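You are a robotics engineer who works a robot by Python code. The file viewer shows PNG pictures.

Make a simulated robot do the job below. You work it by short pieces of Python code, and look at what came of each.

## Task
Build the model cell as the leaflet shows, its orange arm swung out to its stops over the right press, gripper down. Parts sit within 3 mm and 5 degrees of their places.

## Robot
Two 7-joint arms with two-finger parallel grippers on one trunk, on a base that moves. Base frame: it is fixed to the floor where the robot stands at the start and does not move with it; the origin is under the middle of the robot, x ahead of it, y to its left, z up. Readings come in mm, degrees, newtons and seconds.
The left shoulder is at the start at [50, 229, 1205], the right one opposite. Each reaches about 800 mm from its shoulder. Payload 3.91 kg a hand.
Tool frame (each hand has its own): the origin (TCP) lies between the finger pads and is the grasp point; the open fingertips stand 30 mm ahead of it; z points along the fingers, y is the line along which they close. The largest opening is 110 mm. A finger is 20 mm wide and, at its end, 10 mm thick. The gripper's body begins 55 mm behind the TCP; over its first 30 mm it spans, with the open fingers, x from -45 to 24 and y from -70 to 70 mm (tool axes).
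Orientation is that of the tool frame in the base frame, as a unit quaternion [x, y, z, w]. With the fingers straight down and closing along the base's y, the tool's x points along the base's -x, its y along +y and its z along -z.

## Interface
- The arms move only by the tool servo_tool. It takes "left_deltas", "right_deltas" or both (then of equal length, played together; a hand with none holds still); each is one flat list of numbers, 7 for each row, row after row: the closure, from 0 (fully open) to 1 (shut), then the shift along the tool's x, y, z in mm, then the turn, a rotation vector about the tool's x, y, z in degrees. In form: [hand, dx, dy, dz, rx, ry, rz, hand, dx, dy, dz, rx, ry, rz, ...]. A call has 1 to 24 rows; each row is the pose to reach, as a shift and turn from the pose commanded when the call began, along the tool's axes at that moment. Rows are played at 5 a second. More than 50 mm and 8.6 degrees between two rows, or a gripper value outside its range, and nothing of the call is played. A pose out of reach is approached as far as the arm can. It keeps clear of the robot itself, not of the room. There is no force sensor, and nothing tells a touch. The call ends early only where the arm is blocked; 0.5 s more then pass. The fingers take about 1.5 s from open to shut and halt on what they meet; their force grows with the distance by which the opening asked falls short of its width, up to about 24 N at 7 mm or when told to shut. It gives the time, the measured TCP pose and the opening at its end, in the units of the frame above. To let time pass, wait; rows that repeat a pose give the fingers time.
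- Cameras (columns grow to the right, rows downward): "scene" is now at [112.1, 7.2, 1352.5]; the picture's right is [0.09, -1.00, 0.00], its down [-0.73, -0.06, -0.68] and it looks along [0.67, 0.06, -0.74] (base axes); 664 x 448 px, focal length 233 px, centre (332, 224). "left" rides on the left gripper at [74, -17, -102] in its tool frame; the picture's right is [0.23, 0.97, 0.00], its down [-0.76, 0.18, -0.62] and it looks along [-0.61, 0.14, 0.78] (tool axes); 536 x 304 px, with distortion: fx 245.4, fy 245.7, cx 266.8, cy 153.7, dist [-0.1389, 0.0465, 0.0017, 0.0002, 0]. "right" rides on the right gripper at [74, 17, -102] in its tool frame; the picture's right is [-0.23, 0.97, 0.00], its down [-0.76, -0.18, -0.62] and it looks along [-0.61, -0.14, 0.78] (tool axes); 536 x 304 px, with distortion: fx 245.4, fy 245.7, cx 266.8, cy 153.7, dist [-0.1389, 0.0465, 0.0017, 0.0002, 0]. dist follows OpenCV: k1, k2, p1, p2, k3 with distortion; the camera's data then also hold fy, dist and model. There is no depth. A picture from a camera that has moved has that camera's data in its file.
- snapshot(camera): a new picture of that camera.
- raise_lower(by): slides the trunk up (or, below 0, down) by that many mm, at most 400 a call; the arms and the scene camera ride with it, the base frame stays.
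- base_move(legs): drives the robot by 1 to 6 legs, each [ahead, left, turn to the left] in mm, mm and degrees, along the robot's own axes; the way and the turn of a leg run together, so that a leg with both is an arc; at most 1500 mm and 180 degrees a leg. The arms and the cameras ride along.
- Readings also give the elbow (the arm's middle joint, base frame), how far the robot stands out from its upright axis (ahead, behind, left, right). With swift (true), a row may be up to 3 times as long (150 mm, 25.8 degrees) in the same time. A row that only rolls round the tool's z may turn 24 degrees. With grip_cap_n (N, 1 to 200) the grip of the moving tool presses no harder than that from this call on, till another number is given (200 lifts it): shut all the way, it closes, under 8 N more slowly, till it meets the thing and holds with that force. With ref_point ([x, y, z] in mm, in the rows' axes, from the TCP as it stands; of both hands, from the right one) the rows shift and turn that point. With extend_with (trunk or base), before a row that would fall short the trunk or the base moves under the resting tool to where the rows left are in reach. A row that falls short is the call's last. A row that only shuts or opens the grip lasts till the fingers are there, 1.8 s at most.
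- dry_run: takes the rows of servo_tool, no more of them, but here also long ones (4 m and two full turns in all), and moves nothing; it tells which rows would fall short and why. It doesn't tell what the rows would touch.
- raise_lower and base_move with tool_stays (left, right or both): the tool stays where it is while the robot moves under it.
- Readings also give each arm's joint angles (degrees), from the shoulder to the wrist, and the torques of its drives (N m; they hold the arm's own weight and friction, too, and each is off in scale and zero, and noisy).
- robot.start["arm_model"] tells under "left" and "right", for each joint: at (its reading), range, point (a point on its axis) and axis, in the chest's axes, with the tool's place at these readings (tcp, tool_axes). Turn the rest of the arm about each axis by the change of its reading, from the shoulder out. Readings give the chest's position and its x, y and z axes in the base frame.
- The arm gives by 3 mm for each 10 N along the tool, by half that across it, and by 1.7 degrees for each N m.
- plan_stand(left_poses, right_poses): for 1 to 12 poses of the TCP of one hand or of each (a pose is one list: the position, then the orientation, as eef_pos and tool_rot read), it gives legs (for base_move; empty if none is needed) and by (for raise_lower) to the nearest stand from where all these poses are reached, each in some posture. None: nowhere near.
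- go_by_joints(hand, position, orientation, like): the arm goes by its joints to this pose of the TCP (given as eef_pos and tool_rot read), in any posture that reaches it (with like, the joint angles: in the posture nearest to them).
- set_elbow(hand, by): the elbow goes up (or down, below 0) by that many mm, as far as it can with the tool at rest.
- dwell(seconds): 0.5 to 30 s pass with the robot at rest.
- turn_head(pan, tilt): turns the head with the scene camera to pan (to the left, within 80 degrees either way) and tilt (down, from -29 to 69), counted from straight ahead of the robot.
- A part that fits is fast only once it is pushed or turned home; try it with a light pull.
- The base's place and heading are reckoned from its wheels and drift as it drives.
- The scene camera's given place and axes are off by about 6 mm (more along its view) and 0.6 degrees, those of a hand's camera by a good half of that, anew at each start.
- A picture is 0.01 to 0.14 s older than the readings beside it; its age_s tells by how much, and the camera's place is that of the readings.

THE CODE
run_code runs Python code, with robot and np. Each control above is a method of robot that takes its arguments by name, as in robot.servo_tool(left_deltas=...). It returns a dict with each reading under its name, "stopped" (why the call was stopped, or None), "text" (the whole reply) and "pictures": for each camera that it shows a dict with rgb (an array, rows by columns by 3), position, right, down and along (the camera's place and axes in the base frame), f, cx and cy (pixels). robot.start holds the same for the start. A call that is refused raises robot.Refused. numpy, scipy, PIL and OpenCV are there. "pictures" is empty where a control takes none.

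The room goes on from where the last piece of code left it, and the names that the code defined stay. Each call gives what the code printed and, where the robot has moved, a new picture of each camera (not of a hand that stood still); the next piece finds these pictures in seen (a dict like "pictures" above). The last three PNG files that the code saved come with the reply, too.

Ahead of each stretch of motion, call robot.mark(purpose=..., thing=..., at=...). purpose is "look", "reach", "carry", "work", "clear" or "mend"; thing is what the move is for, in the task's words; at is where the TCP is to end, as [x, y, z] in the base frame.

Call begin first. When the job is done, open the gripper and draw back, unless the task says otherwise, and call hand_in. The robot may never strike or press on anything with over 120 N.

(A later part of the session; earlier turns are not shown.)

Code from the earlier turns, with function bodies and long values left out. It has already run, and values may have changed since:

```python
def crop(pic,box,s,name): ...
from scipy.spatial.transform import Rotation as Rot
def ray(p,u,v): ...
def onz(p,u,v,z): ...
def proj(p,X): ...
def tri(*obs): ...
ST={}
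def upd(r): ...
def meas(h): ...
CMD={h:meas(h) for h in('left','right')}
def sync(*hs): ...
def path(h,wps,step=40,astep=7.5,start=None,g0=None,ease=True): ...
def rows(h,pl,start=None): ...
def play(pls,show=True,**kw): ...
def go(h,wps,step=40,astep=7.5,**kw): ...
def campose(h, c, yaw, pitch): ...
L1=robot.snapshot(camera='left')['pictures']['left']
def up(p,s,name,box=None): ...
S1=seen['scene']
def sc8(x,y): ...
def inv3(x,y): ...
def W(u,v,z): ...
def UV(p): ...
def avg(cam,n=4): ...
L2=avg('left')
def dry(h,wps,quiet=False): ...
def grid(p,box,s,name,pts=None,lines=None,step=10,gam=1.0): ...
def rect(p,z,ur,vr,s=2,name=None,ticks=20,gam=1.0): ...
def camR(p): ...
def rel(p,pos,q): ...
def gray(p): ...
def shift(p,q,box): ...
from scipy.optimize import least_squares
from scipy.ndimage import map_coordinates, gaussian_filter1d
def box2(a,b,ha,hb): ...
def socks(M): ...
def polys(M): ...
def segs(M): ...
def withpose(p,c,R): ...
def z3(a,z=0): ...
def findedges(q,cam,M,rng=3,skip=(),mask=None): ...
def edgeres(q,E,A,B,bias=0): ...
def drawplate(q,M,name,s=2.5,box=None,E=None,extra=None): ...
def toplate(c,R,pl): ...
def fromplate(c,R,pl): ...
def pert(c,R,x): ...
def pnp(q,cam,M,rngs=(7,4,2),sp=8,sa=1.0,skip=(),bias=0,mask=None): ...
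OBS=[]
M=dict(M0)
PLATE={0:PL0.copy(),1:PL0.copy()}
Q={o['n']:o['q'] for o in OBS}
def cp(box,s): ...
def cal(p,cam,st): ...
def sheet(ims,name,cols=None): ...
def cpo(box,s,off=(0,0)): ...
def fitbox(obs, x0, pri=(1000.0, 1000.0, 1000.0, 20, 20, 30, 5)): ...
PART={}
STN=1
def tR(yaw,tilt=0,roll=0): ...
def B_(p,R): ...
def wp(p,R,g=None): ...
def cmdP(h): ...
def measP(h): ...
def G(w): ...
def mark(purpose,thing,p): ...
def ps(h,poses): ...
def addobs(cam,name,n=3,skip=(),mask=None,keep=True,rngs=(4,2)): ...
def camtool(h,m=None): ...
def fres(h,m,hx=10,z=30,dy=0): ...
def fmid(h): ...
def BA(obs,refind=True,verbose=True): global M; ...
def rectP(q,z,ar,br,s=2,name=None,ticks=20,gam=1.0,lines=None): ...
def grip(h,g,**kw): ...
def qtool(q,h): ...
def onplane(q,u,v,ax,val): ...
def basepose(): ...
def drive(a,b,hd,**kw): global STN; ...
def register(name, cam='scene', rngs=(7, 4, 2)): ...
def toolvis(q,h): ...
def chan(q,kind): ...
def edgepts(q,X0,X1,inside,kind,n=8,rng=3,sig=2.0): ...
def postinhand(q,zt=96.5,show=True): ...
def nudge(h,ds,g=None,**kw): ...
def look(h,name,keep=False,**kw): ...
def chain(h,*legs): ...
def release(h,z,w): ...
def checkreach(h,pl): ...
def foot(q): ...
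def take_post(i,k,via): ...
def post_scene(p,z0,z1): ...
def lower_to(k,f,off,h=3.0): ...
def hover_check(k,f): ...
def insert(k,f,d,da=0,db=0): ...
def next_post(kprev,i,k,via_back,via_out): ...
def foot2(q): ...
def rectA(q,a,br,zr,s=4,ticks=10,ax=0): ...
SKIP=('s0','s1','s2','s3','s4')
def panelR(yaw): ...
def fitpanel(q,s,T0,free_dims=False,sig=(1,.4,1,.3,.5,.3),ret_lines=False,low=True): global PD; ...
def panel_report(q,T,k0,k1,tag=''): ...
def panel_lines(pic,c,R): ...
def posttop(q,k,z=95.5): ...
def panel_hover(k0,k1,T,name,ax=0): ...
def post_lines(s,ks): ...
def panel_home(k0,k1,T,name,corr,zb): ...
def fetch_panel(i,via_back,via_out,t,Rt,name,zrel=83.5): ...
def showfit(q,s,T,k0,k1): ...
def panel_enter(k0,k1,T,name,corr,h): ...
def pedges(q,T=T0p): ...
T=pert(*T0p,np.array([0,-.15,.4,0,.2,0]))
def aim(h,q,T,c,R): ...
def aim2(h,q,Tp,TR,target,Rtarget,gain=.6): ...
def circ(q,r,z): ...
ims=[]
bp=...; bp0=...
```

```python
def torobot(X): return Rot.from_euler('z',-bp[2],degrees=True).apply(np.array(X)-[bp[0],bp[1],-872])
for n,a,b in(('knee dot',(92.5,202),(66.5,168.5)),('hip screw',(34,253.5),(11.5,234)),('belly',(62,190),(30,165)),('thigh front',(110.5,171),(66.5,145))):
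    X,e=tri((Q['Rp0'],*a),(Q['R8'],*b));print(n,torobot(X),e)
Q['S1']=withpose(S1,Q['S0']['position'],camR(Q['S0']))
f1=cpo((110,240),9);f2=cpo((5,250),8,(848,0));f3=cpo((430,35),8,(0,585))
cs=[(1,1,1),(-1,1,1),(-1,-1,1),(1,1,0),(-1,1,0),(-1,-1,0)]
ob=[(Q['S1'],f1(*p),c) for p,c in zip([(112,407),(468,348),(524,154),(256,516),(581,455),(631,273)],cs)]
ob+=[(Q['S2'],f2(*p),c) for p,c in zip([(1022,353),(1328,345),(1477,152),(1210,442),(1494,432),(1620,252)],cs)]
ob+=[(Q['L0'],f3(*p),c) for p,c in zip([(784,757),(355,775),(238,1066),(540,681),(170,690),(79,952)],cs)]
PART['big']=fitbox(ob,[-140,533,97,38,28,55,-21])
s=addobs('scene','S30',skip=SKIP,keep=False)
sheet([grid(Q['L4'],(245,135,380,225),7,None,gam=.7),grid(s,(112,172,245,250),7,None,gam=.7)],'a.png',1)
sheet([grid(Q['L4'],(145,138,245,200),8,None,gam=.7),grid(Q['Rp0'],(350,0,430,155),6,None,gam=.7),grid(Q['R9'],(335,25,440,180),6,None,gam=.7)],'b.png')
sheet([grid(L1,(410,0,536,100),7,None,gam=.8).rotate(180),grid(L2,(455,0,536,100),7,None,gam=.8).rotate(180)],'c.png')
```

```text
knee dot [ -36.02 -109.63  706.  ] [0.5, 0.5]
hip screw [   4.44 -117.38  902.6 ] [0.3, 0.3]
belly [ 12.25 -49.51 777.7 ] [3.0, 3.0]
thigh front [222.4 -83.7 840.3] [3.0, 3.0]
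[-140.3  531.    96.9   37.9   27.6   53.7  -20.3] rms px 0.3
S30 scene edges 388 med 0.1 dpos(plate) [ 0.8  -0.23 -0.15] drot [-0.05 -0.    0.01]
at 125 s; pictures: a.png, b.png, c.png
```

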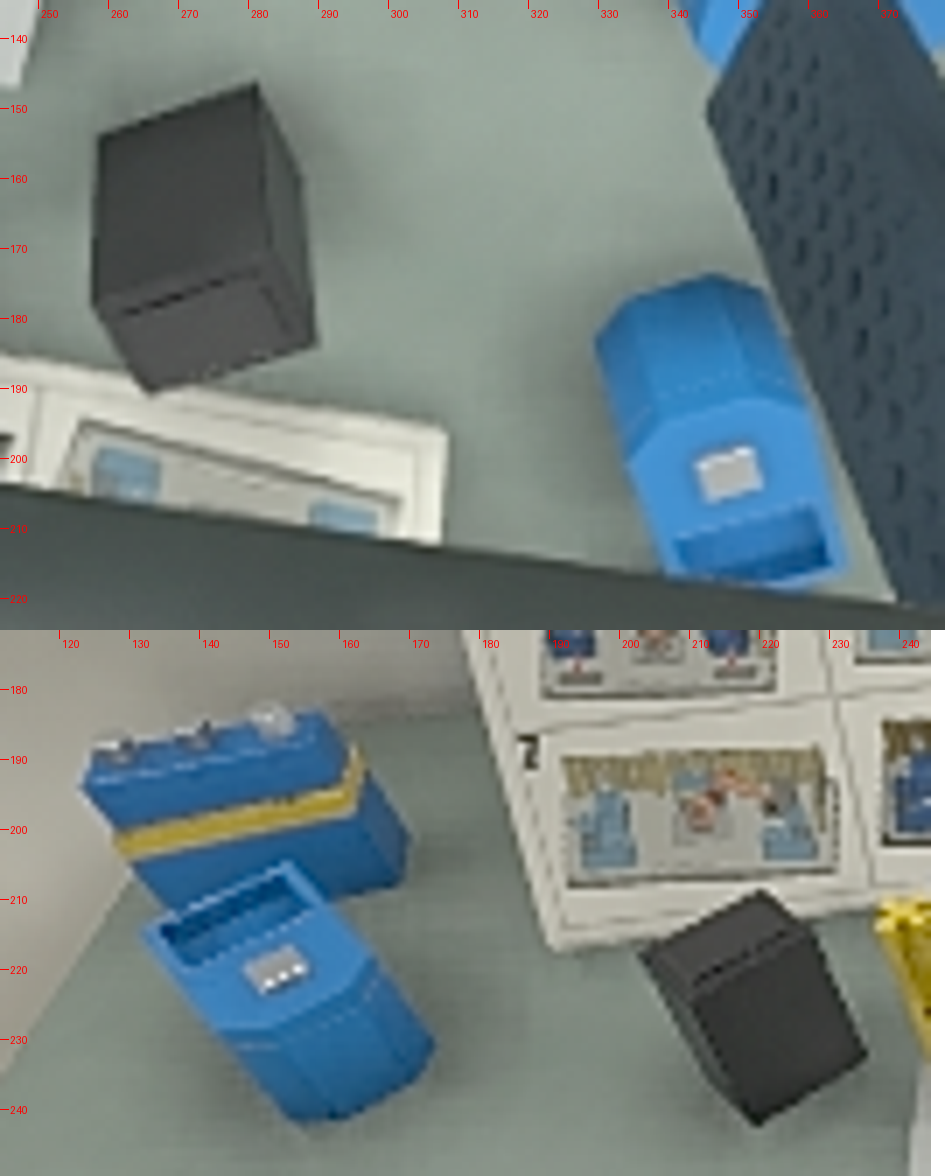

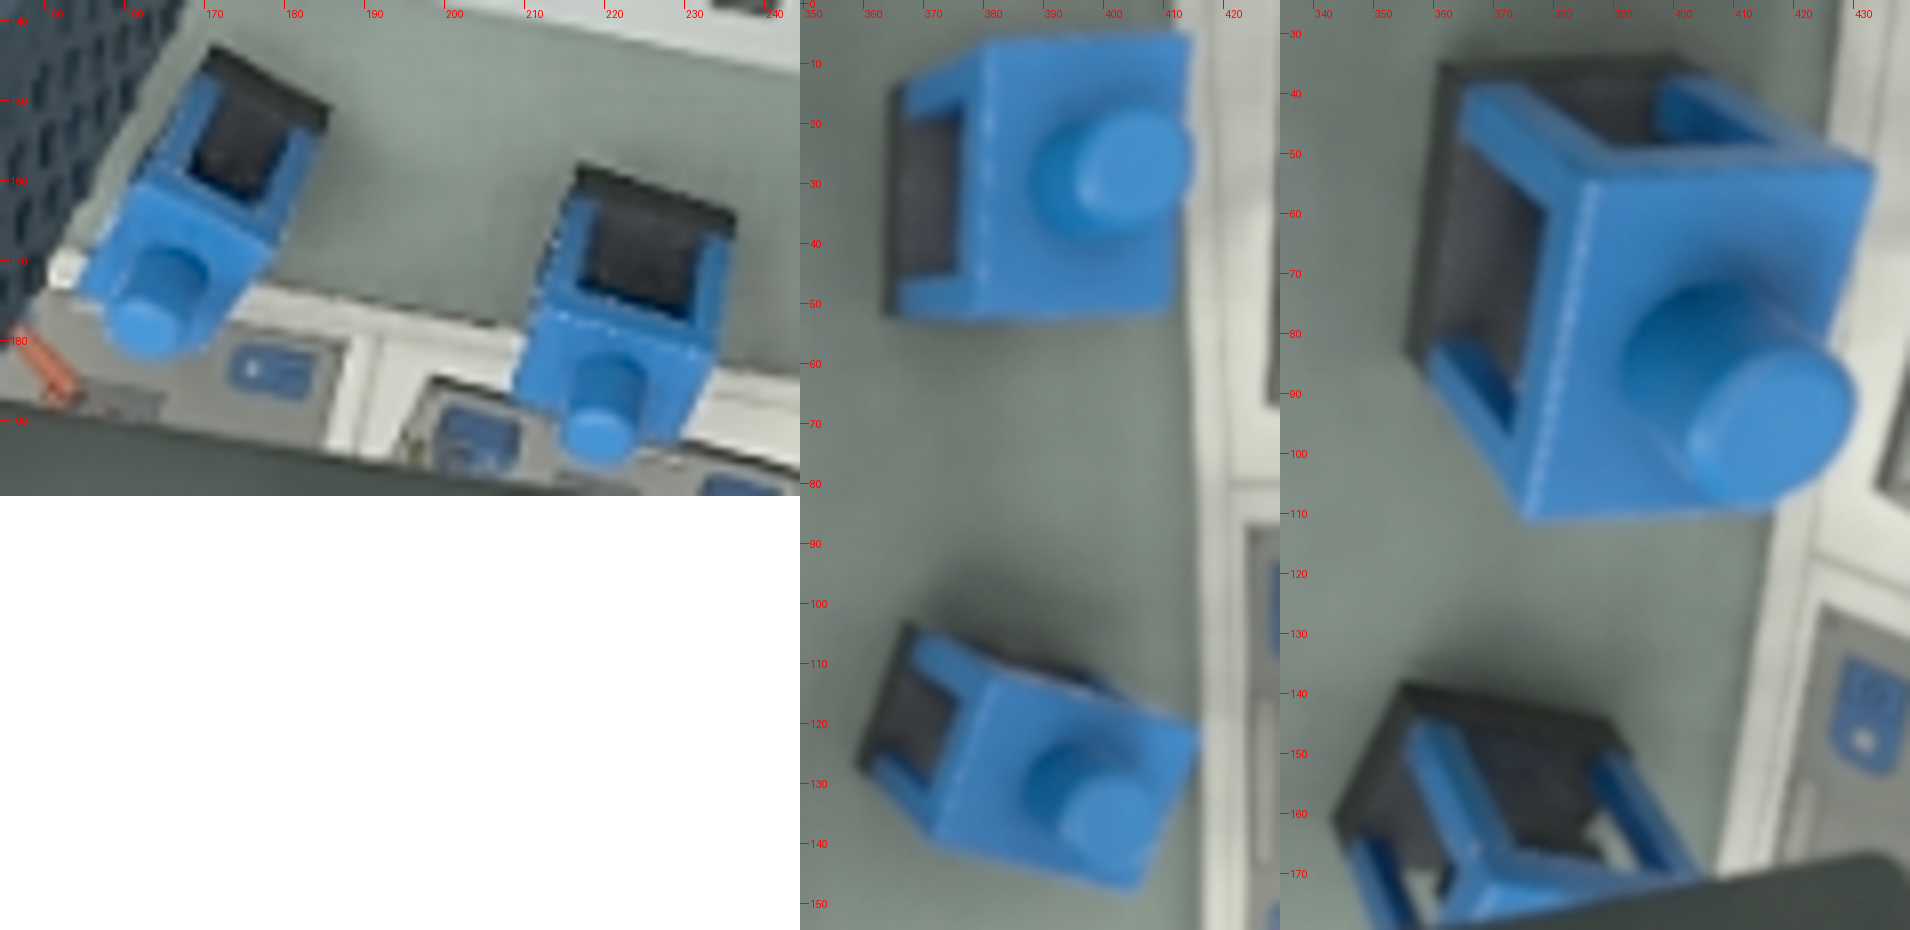

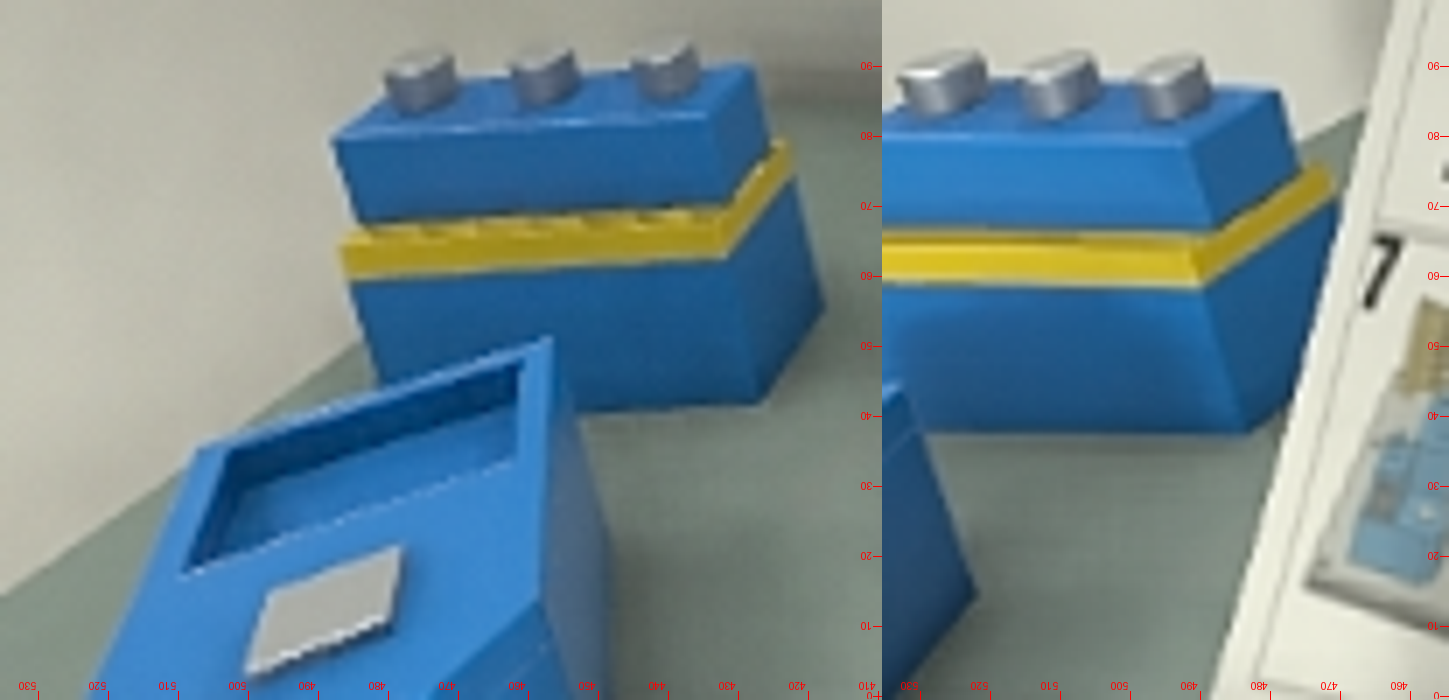

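```python
p,R=cmdP('right');mark('clear','fence panel',(-100,-250,260))
p,R=release('right',83,30)
plr=chain('right',([wp(p+[0,0,60],R),wp(p+[-25,0,115],tR(5,12)),wp((-100,-250,260),tR(30),G(60))],40,True))
bg=PART['big'];RB=tR(bg[2]+90)
pll=chain('left',([wp((bg[0],bg[1],165),RB,G(76))],30,True))
pll=[(CMD['left'][0],CMD['left'][1],0)]*2+pll
if checkreach('right',plr) and checkreach('left',pll):
    mark('reach','tall machine',(bg[0],bg[1],165))
    play({'right':plr,'left':pll});q=addobs('left','L31',skip=SKIP,keep=False);s=addobs('scene','S31',skip=SKIP,keep=False)
    grid(q,(170,0,370,170),7,'a.png',gam=.8)
```

```text
right at [ 537.4 -331.8 1131.8] err [-1.6 -0.6 -0.2] ang 0.31 w 60.0 j [55.5, 133.2, -48.6, 128.8, -63.1, 86.4, -4.3] t 128.0
left at [ 367.7  432.  1036.3] err [ 0.2  0.2 -0.7] ang 0.46 w 75.9 j [109.0, 55.0, -110.8, 103.5, -80.2, 82.8, -150.0] t 128.0
L31 left edges 0 med None dpos(plate) [0. 0. 0.] drot [0. 0. 0.]
S31 scene edges 387 med 0.1 dpos(plate) [0.01 0.23 0.11] drot [ 0.   -0.01 -0.01]
at 128 s; pictures: scene, right, left, a.png
```

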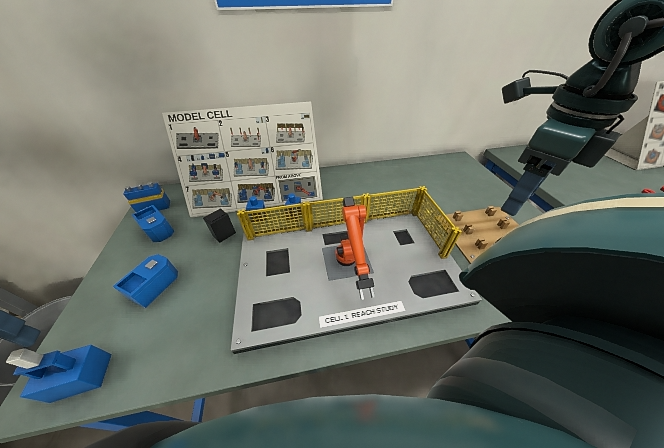

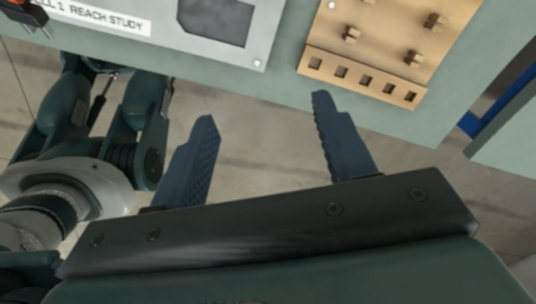

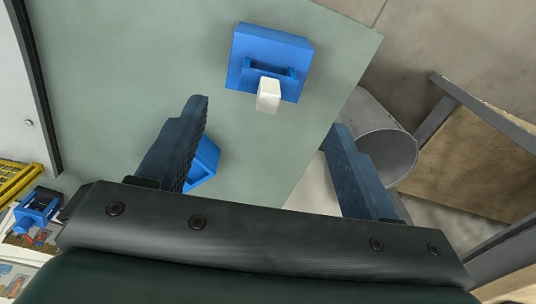

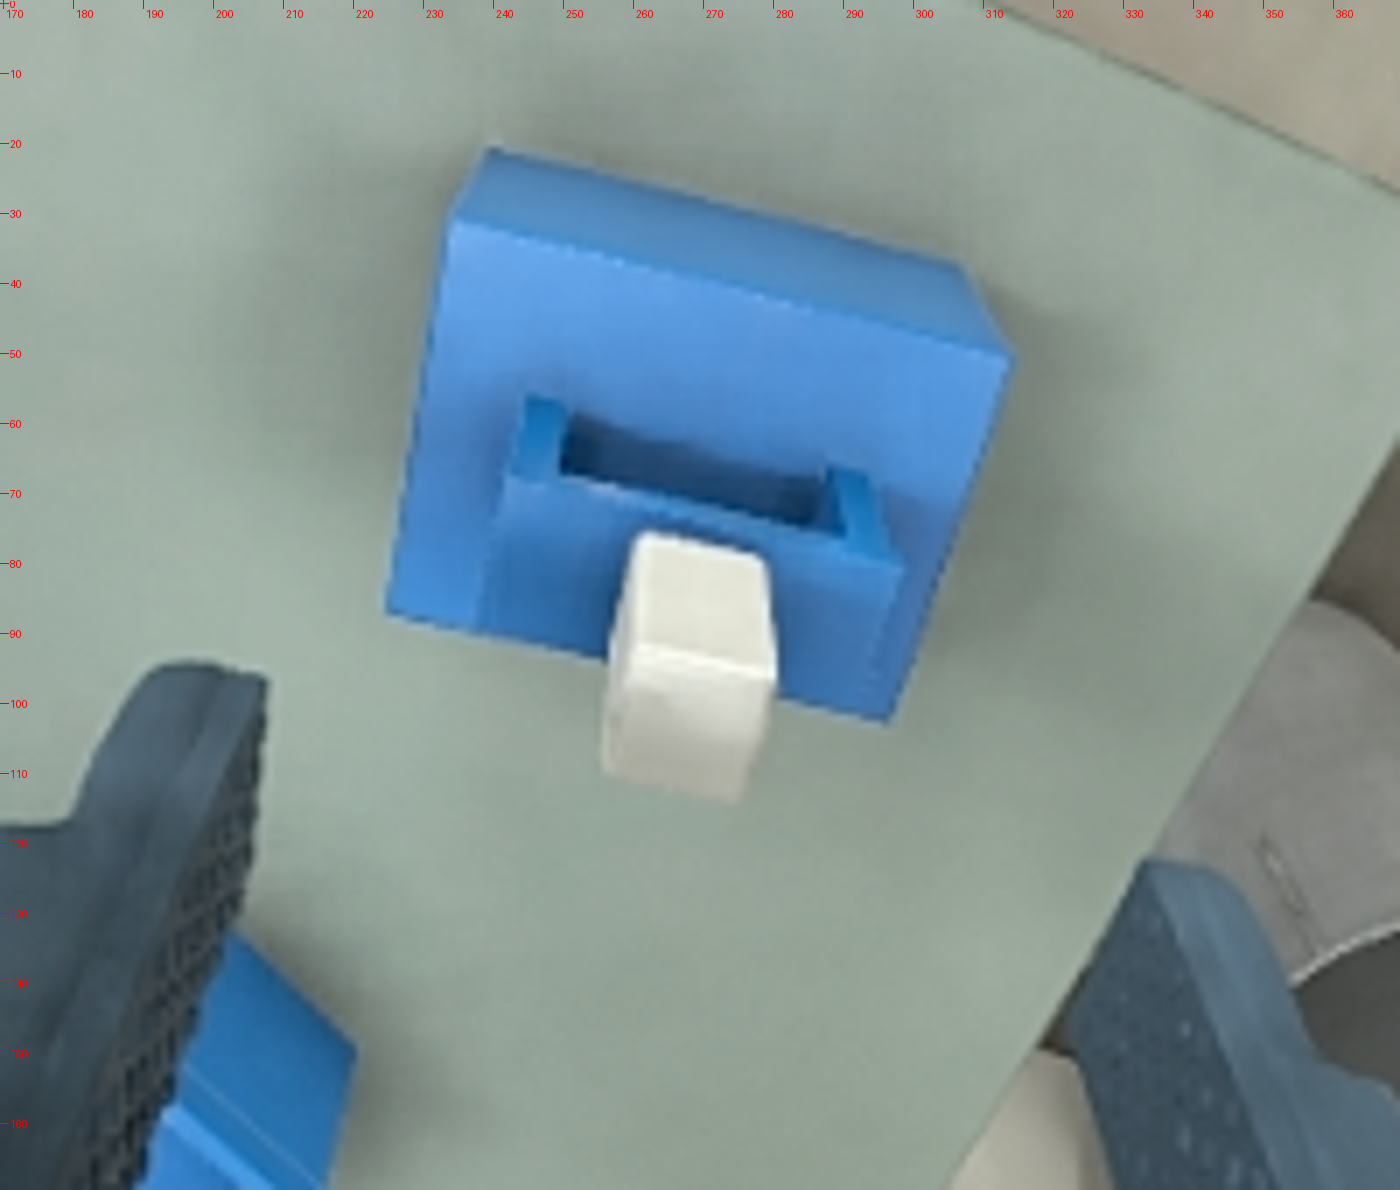

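```python
def prism(poly,z0,z1): poly=np.array(poly,float);return np.vstack([z3(poly,z0),z3(poly,z1)])
def presspoly(L,w,c): return np.array([[-L,-w],[L-c,-w],[L,-w+c],[L,w-c],[L-c,w],[-L,w]])
MODELS={
 'big':(lambda d:[prism(box2(0,0,d[0],d[1]),0,d[2])],np.array([38,27.7,53.7]),['blue']),
 'base':(lambda d:[prism(presspoly(d[0],d[1],d[3]),0,d[2])],np.array([49.8,28.8,54,14]),['blue']),
 'sh':(lambda d:[prism(box2(0,0,d[0],d[1]),0,d[2]),prism(box2(0,0,d[0],d[3]),d[4],d[5])],np.array([45,19.6,44,13.5,52,76]),['blue','blue']),
 'cab':(lambda d:[prism(box2(0,0,d[0],d[1]),0,d[2])],np.array([25.7,19.8,74]),['dark']),
 'head':(lambda d:[prism(box2(0,0,d[0],d[1]),0,d[2]),prism(box2(0,0,d[0],d[1]),d[3],d[4])],np.array([23.5,17,10,45,55]),['dark','blue']),
}
DIM={k:v[1].astype(float) for k,v in MODELS.items()}
def sil_edges(V,cam):
    n=len(V)//2;fr=[]
    for i in range(n):
        d=V[(i+1)%n]-V[i];fr.append((cam-V[i])@np.array([d[1],-d[0],0])>0)
    top,bot=cam[2]>V[n,2],cam[2]<V[0,2];E=[]
    for i in range(n):
        j=(i+1)%n
        if fr[i]!=bot:E.append((i,j))
        if fr[i]!=top:E.append((n+i,n+j))
        if fr[i]!=fr[j]:E.append((j,n+j))
    return E
def measure_sil(q,name,c,R,dims,rng=3,step=3.0,excl=None,thr=None):
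    f,_,kinds=MODELS[name];cam=R.inv().apply(q['position']-c);out=[];img=q['rgb'].astype(np.float32);H,Wd=img.shape[:2]
    val=lambda im,x:map_coordinates(im,[[x[1]],[x[0]]],order=1,mode='nearest')[0]
    bl=img[...,2]-img[...,0];gy=img.mean(2);ye=(img[...,0]+img[...,1])/2-img[...,2]
    for k,(V,kind) in enumerate(zip(f(dims),kinds)):
        g=chan(q,kind);ctr=proj(q,c+R.apply(V.mean(0)))[0]
        for i,j in sil_edges(V,cam):
            L=np.linalg.norm(V[j]-V[i]);pl=np.linalg.norm(np.diff(proj(q,c+R.apply(V[[i,j]])),axis=0))
            if pl<5: continue
            m=max(2,int(min(L/step,pl/2)));mar=min(.3,2.5/pl)
            for t in np.linspace(mar,1-mar,m):
                X=V[i]+t*(V[j]-V[i]);Xw=c+R.apply(X)
                if (Xw-q['position'])@q['along']<.5*np.linalg.norm(Xw-q['position']): continue
                if excl is not None and excl(X,Xw): continue
                p0,p1=proj(q,[Xw,Xw+R.apply(V[j]-V[i])*.01])
                if not(3<p0[0]<Wd-4 and 3<p0[1]<H-4): continue
                tg=(p1-p0)/np.linalg.norm(p1-p0);nn=np.array([tg[1],-tg[0]]);nn*=np.sign(nn@(p0-ctr))
                ss=np.arange(-rng-3,rng+3.01,.25)
                pr=np.mean([map_coordinates(g,(p0+np.outer(ss,nn)+tg*e).T[::-1],order=1,mode='nearest') for e in(-.6,0,.6)],0)
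                gr=-gaussian_filter1d(pr,2.0,order=1)*4;cc=np.where(abs(ss)<=rng)[0];jj=cc[np.argmax(gr[cc])]
                if jj in(cc[0],cc[-1]) or gr[jj]<(thr or 10): continue
                den=gr[jj-1]-2*gr[jj]+gr[jj+1];s=ss[jj]+(.125*(gr[jj-1]-gr[jj+1])/den if den<0 else 0);e=p0+nn*s
                o,ii=e+nn*2.5,e-nn*2
                if kind=='blue' and (val(bl,ii)<45 or val(bl,o)>14 or val(ye,o)>40): continue
                if kind=='dark' and (val(gy,ii)>75 or abs(val(bl,ii))>13 or val(gy,o)<75 or val(ye,o)>40 or val(bl,o)>25): continue
                out.append((k,i,j,t,e[0],e[1],nn[0],nn[1]))
    return np.array(out).reshape(-1,8)
def silres(q,name,c,R,dims,E):
    if not len(E): return np.zeros(0)
    Vs=MODELS[name][0](dims);X=np.array([Vs[int(k)][int(i)]*(1-t)+Vs[int(k)][int(j)]*t for k,i,j,t in E[:,:4]])
    return ((proj(q,c+R.apply(X))-E[:,4:6])*E[:,6:8]).sum(1)
def fitpart(name,qs,c0,R0,sig=(3,3,.5,.05,.05,3),dsig=.01,rngs=(5,2),wts=None,excl=None,slack=0,store=False):
    """pose of a part from outlines; each picture may slide by 'slack' mm"""
    d0=DIM[name];nd=len(d0);n=len(qs);x=np.zeros(6+nd+3*n);wts=wts or [1]*n;c0=np.array(c0,float)
    for rg in rngs:
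        c,R=pert(c0,R0,x[:6]);Es=[measure_sil(q,name,c+x[6+nd+3*i:][:3],R,d0+x[6:6+nd],rg,excl=excl) for i,q in enumerate(qs)]
        def f(x,det=False):
            c,R=pert(c0,R0,x[:6]);r=[silres(q,name,c+x[6+nd+3*i:][:3],R,d0+x[6:6+nd],E)/.3*w for i,(q,E,w) in enumerate(zip(qs,Es,wts))]
            if det: return r
            r=np.concatenate(r);r=np.sign(r)*np.sqrt(2*(np.sqrt(1+r*r)-1))
            return np.r_[r,x[:6]/sig,x[6:6+nd]/dsig,x[6+nd:]/max(slack,1e-3)]
        x=least_squares(f,x).x
    c,R=pert(c0,R0,x[:6])
    print(' ',name,'at',c,'ypr',R.as_euler('ZYX',degrees=True),'dims',d0+x[6:6+nd],'n',[len(E) for E in Es],'med px',[round(float(np.median(abs(r)))*.3/w,2) if len(r) else None for r,w in zip(f(x,True),wts)], ('slide',x[6+nd:].round(1)) if slack else '')
    if store: DIM[name]=d0+x[6:6+nd]
    fitpart.Es=Es;return c,R
def part_lines(q,name,c,R):
    out=[]
    for V in MODELS[name][0](DIM[name]):
        for i,j in sil_edges(V,R.inv().apply(q['position']-c)): out.append(proj(q,c+R.apply(np.linspace(V[i],V[j],6))))
    return out
def showpart(q,name,c,R,s=5,E=None,pad=14,extra=None,gam=.8):
    L=part_lines(q,name,c,R);u=np.vstack(L);H,Wd=q['rgb'].shape[:2]
    box=(max(0,int(u[:,0].min())-pad),max(0,int(u[:,1].min())-pad),min(Wd,int(u[:,0].max())+pad),min(H,int(u[:,1].max())+pad))
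    s=min(s*3,620/max(box[2]-box[0],box[3]-box[1])*s/5)
    return grid(q,box,s,None,lines=L+(extra or []),pts=None if E is None else E[:,4:6],gam=gam)
def Rz(a): return Rot.from_euler('z',a,degrees=True)
ZT=-20.8
qs=[Q['L31'],Q['L0'],Q['L4'],Q['S31'],Q['S2']]
cB,RBg=fitpart('big',qs,(bg[0],bg[1],ZT),Rz(bg[2]),dsig=1.5,slack=1,store=True)
sheet([showpart(q,'big',cB,RBg,4,E) for q,E in zip(qs[:4],fitpart.Es)],'a.png',2)
cB1,RB1=fitpart('big',qs[:1],cB,RBg,sig=(3,3,.7,.05,.05,3))
q=Q['L31'];f=cpo((170,0),7)
print('portal top',[RB1.inv().apply(onz(q,*f(*p),72)-cB1) for p in((503,478),(903,565))],'portal foot',[RB1.inv().apply(onz(q,*f(*p),cB1[2]+DIM['big'][2])-cB1) for p in((527,396),(868,472))])
print(tri((q,*f(903,565)),(Q['L0'],*cpo((430,35),8,(0,585))(848,935)))[0],tri((q,*f(503,478)),(Q['L0'],*cpo((430,35),8,(0,585))(548,945))),tri((q,*f(503,478)),(Q['S2'],*cpo((5,250),8,(848,0))(1205,200))))
```

```text
big at [-139.99  530.94  -20.39] ypr [96.47 -0.01  0.  ] dims [37.89 27.93 53.92] n [90, 101, 96, 95, 74] med px [0.07, 0.06, 0.08, 0.04, 0.08] ('slide', array([ 0.4, -0.4,  0.6, -0.3, -0.2,  0.6, -0.4, -0.8,  1.1,  0.1,  0.5, -0.3,  0.3,  0.9, -0.4]))
  big at [-139.54  530.55  -19.74] ypr [96.29 -0.01 -0.  ] dims [37.89 27.93 53.92] n [90] med px [0.06] 
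portal top [array([-23.87,   8.94,  91.74]), array([23.91,  9.53, 91.74])] portal foot [array([-23.71,   7.44,  53.93]), array([23.57,  8.  , 53.92])]
[-153.2  552.8   73.4] (array([-147.3,  505.7,   71.9]), [1.5, 1.5]) (array([-144.6,  505.8,   69.5]), [0.3, 0.3])
at 128 s; pictures: a.png
```

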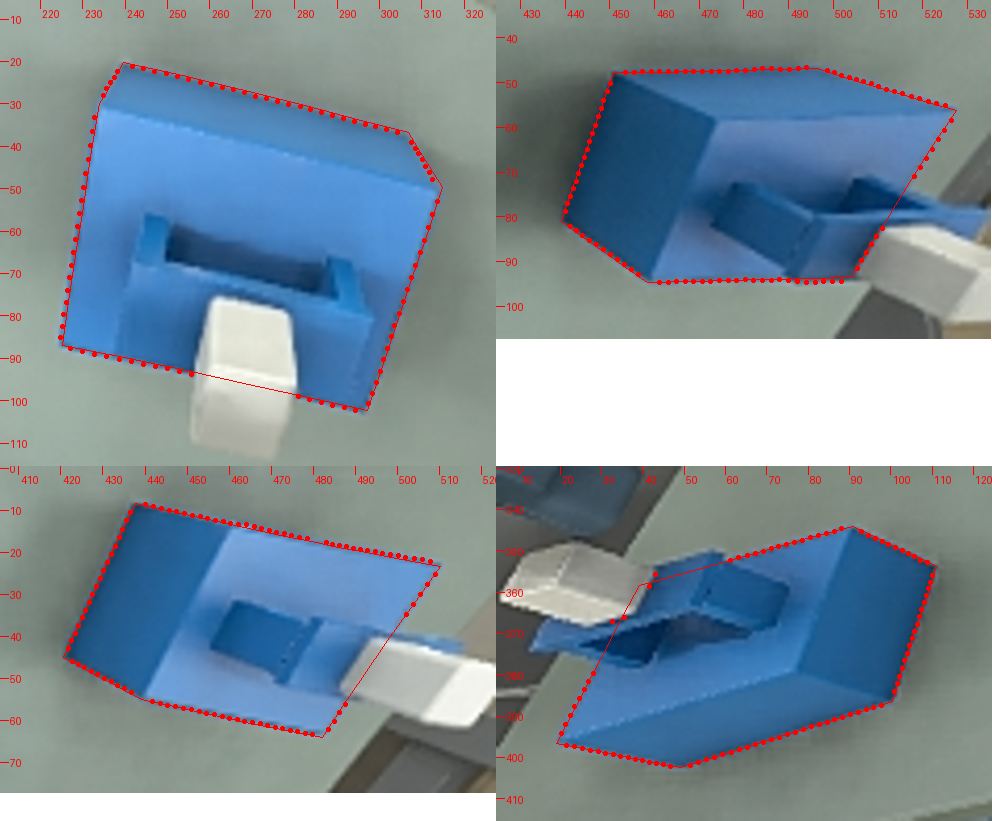

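```python
def relcmd(h,q,p_des,R_des):
    pv,Rv=toolvis(q,h);pc,Rc=cmdP(h);return np.array(p_des)+.6*(pc-pv),R_des
def held(h,q,c,R):
    pt,Rt=toolvis(q,h);return Rt.inv().apply(c-pt),Rt.inv()*R
def world(h,q,T):
    pt,Rt=toolvis(q,h);return pt+Rt.apply(T[0]),Rt*T[1]
g,Rg=relcmd('left',q,np.r_[cB1[:2],68.5],tR(96.4+90))
tgt=np.array([M['big_a'],M['big_b'],0]);Rp=tR(270)
pl2=chain('left',([wp(g,Rg),wp(g+[0,0,20],Rg),wp(g+[10,-25,62],tR(192)),wp(tgt+[-12,30,132],tR(264)),wp(tgt+[0,0,112],Rp)],40,True))
if checkreach('left',pl2):
    mark('reach','tall machine',g)
    go('left',[wp(g+[0,0,45],Rg,G(68)),wp(g,Rg,G(68))],step=30);grip('left',1.0)
    qg=addobs('left','L32',skip=SKIP,keep=False)
    c,R=fitpart('big',[qg],cB1,RB1,sig=(3,3,.7,.3,.3,3));Tb=held('left',qg,c,R);print(Tb[0])
    sheet([showpart(qg,'big',c,R,6,fitpart.Es[0])],'a.png')
    if 44<ST['left_width']<50:
        mark('carry','tall machine',tgt+[0,0,84])
        pl=chain('left',([wp(g+[0,0,18],Rg)],10,False),([wp(g+[10,-25,62],tR(192)),wp(tgt+[-12,30,132],tR(264)),wp(tgt+[0,0,112],Rp)],40,True))
        play({'left':pl});q,p,R_=look('left','L33',keep=True,skip=SKIP);s=addobs('scene','S33',skip=SKIP+('big',),keep=False)
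        c,R=fitpart('big',[q,s],*world('left',q,Tb),sig=(1.5,1.5,1.5,.7,.7,1));print(c-tgt)
        sheet([showpart(q,'big',c,R,6,fitpart.Es[0]),showpart(s,'big',c,R,5,fitpart.Es[1])],'b.png')
        drawplate(q,M,'c.png',3,(0,0,536,220),E=OBS[-1]['E'])
```

```text
left at [368.2 431.2 940.7] err [ 0.1 -0.2 -0.3] ang 0.53 w 67.4 j [98.5, 52.9, -115.3, 101.7, -88.2, 71.1, -148.6] t 129.3
left at [368.3 431.1 941. ] err [ 0.2 -0.3 -0. ] ang 0.57 w 47.9 j [98.5, 52.9, -115.3, 101.8, -88.3, 71.1, -148.9] t 130.5
L32 left edges 0 med None dpos(plate) [0. 0. 0.] drot [0. 0. 0.]
  big at [-139.86  529.69  -19.33] ypr [96.37 -0.    0.1 ] dims [37.89 27.93 53.92] n [72] med px [0.05] 
[-0.1   0.08 87.82]
left at [603.4 103.6 983.1] err [ 0.7 -2.3 -0.9] ang 0.32 w 47.9 j [96.1, -14.7, -107.7, 54.3, -73.5, 77.9, -46.2] t 133.9
L33 left edges 140 med 0.06 dpos(plate) [-1.13  1.87  0.33] drot [-0.05  0.1  -0.04]
  tool [ 35.3  170.17 111.32] vis-cmd [-1.19  0.08 -0.68] meas-cmd [ 0.31 -2.41 -0.9 ] rot [-0.08  0.23 -0.08]
S33 scene edges 356 med 0.1 dpos(plate) [ 0.01 -0.09 -0.1 ] drot [ 0.01 -0.01  0.01]
  big at [ 34.76 170.1   22.76] ypr [-179.59   -0.36   -0.05] dims [37.89 27.93 53.93] n [69, 46] med px [0.09, 0.19] 
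[-1.72  0.01 22.76]
at 134 s; pictures: scene, left, a.png, b.png, c.png
```

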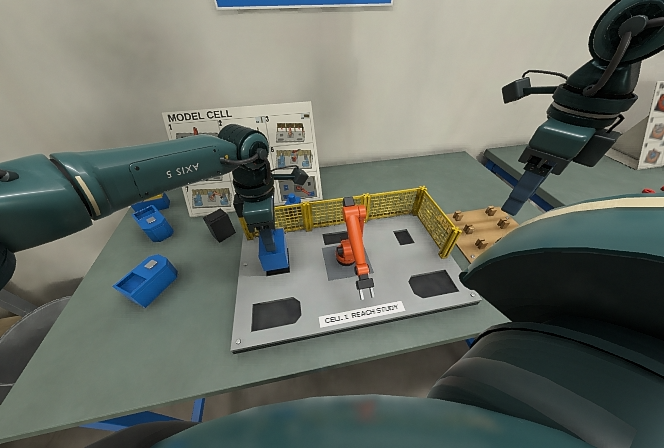

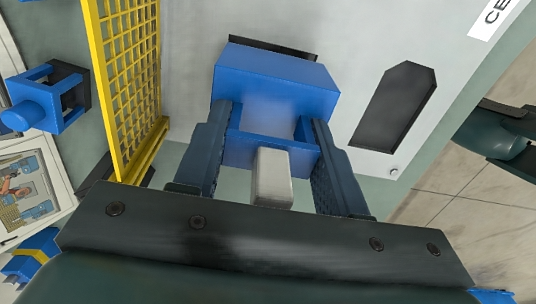

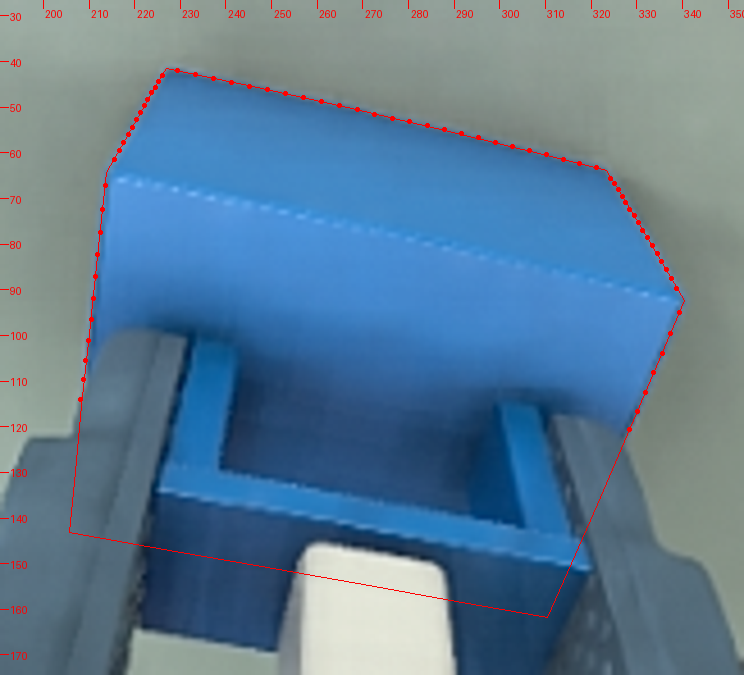

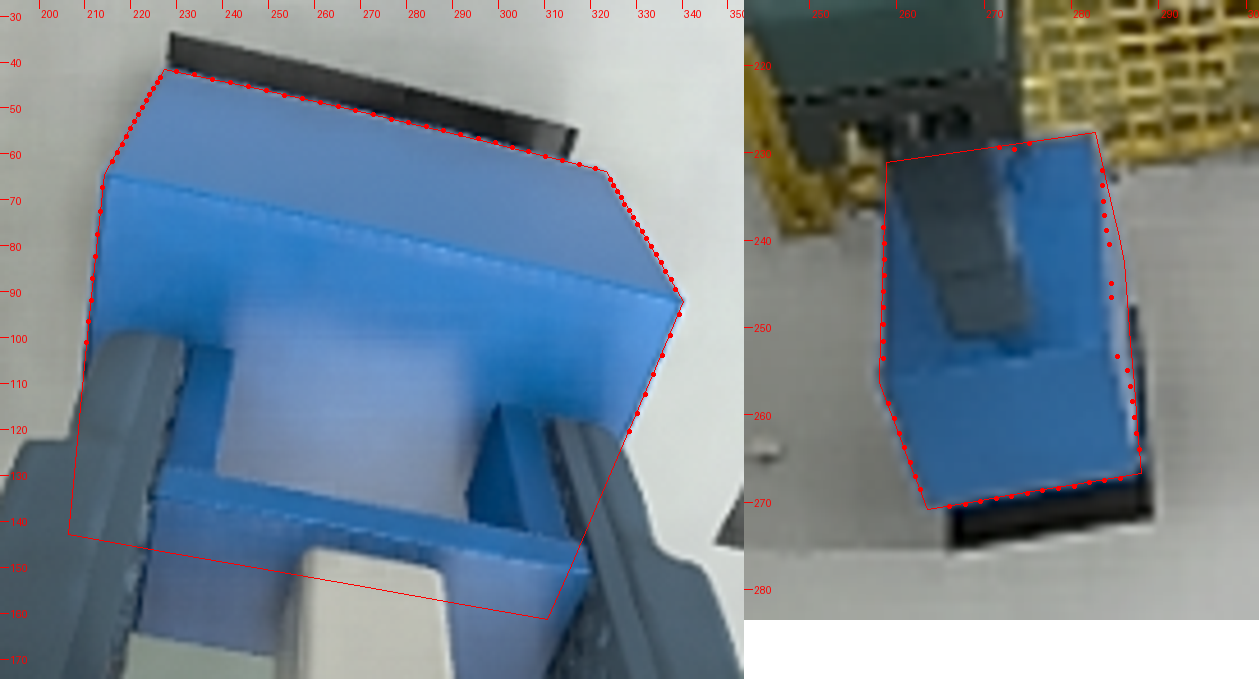

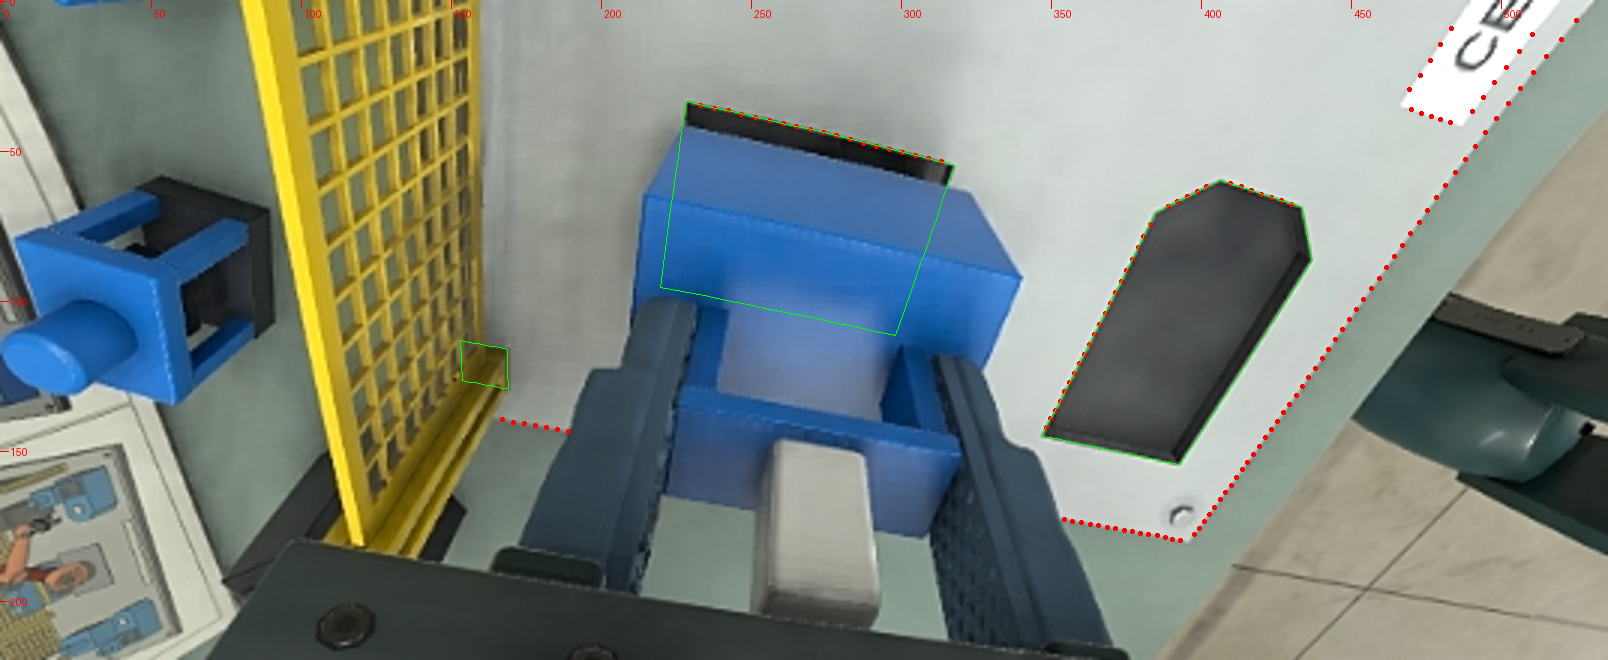

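```python
def plate_lines(q,n): pp=polys(M)[n][0];pp=np.vstack([pp,pp[:1]]);return [(proj(q,z3(np.vstack([np.linspace(pp[i],pp[i+1],8) for i in range(len(pp)-1)]))),'lime')]
def check(h,name,T,tgt,Rt,tag,rec=None,skip=(),refit=True,sig=(1,1,.7,.4,.4,.6),excl=None):
    q,p,R_=look(h,tag,skip=SKIP+tuple(skip));c,R=world(h,q,T)
    if refit: c,R=fitpart(name,[q],c,R,sig=sig,rngs=(3,1.5),excl=excl);T=held(h,q,c,R)
    print('  part-target',c-tgt,'rot',(Rt.inv()*R).as_euler('ZYX',degrees=True),'elbow',toplate(ST[h+'_elbow'],Rot.identity(),PLATE[STN])[0],'tq',ST[h+'_joint torques'])
    s=addobs('scene','Stmp',skip=SKIP+tuple(skip)+((rec,) if rec else ()),keep=False)
    sheet([showpart(q,name,c,R,7,None,extra=plate_lines(q,rec) if rec else None),showpart(s,name,c,R,5,None,extra=plate_lines(s,rec) if rec else None)],'a.png')
    return q,T,c
def to_height(h,q,T,tgt,Rt,z,gain=.6,step=12):
    pc,Rc=aim2(h,q,T[0],T[1],np.array(tgt)+[0,0,z],Rt,gain);p0=cmdP(h)[0]
    go(h,[wp(np.r_[pc[:2],p0[2]+.45*(pc[2]-p0[2])],Rc),wp(pc,Rc)],step=step)
q=Q['L33'];c,R=fitpart('big',[q],*world('left',q,Tb),sig=(1.5,1.5,.7,.5,.5,1));Tb=held('left',q,c,R)
to_height('left',q,Tb,tgt,Rz(180),2.5)
q,Tb,c=check('left','big',Tb,tgt,Rz(180),'L34','big')
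```

```text
big at [ 34.86 169.99  23.1 ] ypr [-179.7    -0.28    0.09] dims [37.89 27.93 53.92] n [69] med px [0.06] 
left at [603.4 105.6 962.8] err [-0.6 -0.6 -0.6] ang 0.4 w 47.9 j [93.9, -15.2, -108.9, 53.2, -74.6, 76.4, -46.9] t 134.7
L34 left edges 114 med 0.04 dpos(plate) [-1.15  0.6   0.42] drot [ 0.02 -0.07  0.08]
  tool [ 36.51 170.37  91.03] vis-cmd [-1.34  0.26 -0.37] meas-cmd [-0.72 -0.47 -0.6 ] rot [-0.2   0.28  0.08]
  big at [ 36.18 170.16   2.87] ypr [179.99  -0.23   0.15] dims [37.89 27.93 53.92] n [69] med px [0.08] 
  part-target [-0.31  0.07  2.87] rot [-0.01 -0.23  0.15] elbow [-189.59  358.91  347.  ] tq [18.12, -0.03, 4.46, -0.26, 0.07, -0.14, -0.03]
Stmp scene edges 354 med 0.1 dpos(plate) [ 0.16  0.05 -0.05] drot [-0. -0.  0.]
at 135 s; pictures: scene, left, a.png
```

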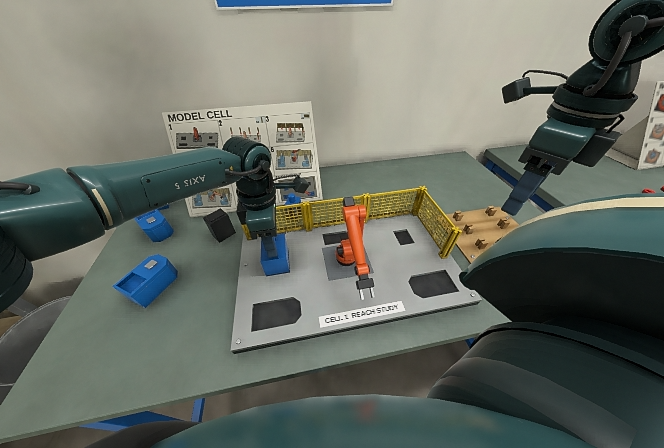

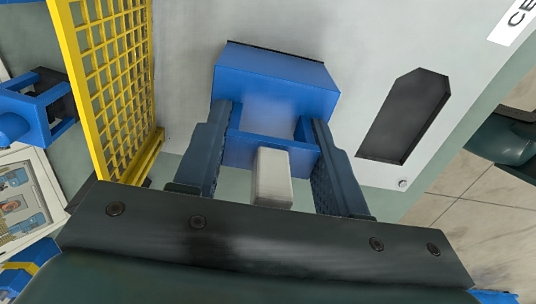

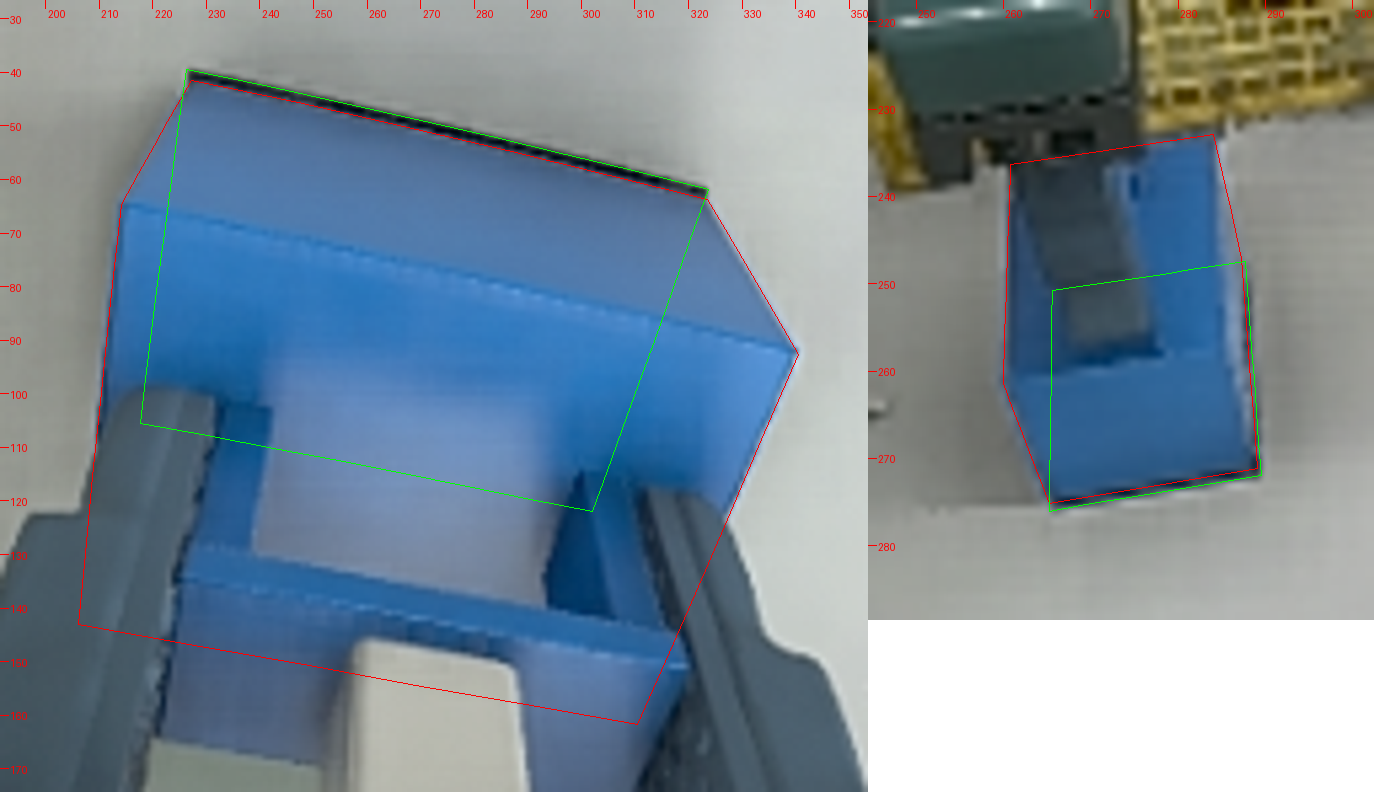

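```python
nudge('left',[(.25,-.05,-1.5),(.25,-.05,-4.5),(.25,-.05,-8),(.25,-.05,-11)])
q,_,c=check('left','big',Tb,tgt,Rz(180),'L35','big',skip=('big',),refit=False)
```

```text
left at [604.6 107.  955.2] err [0.3 0.8 2.8] ang 0.48 w 47.9 j [92.8, -15.4, -109.4, 52.7, -75.1, 75.5, -47.0] t 135.8
L35 left edges 109 med 0.04 dpos(plate) [-1.78 -0.05 -0.76] drot [-0.03 -0.14 -0.01]
  tool [ 36.94 170.58  82.43] vis-cmd [-1.16  0.51  2.03] meas-cmd [0.45 0.76 2.8 ] rot [-0.01  0.36  0.07]
  part-target [ 0.42  0.14 -5.72] rot [-0.01 -0.04  0.23] elbow [-187.3   359.84  340.3 ] tq [15.0, 0.4, 3.2, -0.37, -0.04, -0.28, -0.03]
Stmp scene edges 354 med 0.1 dpos(plate) [ 0.1   0.06 -0.11] drot [ 0.   -0.01 -0.  ]
at 136 s; pictures: scene, left, a.png
```

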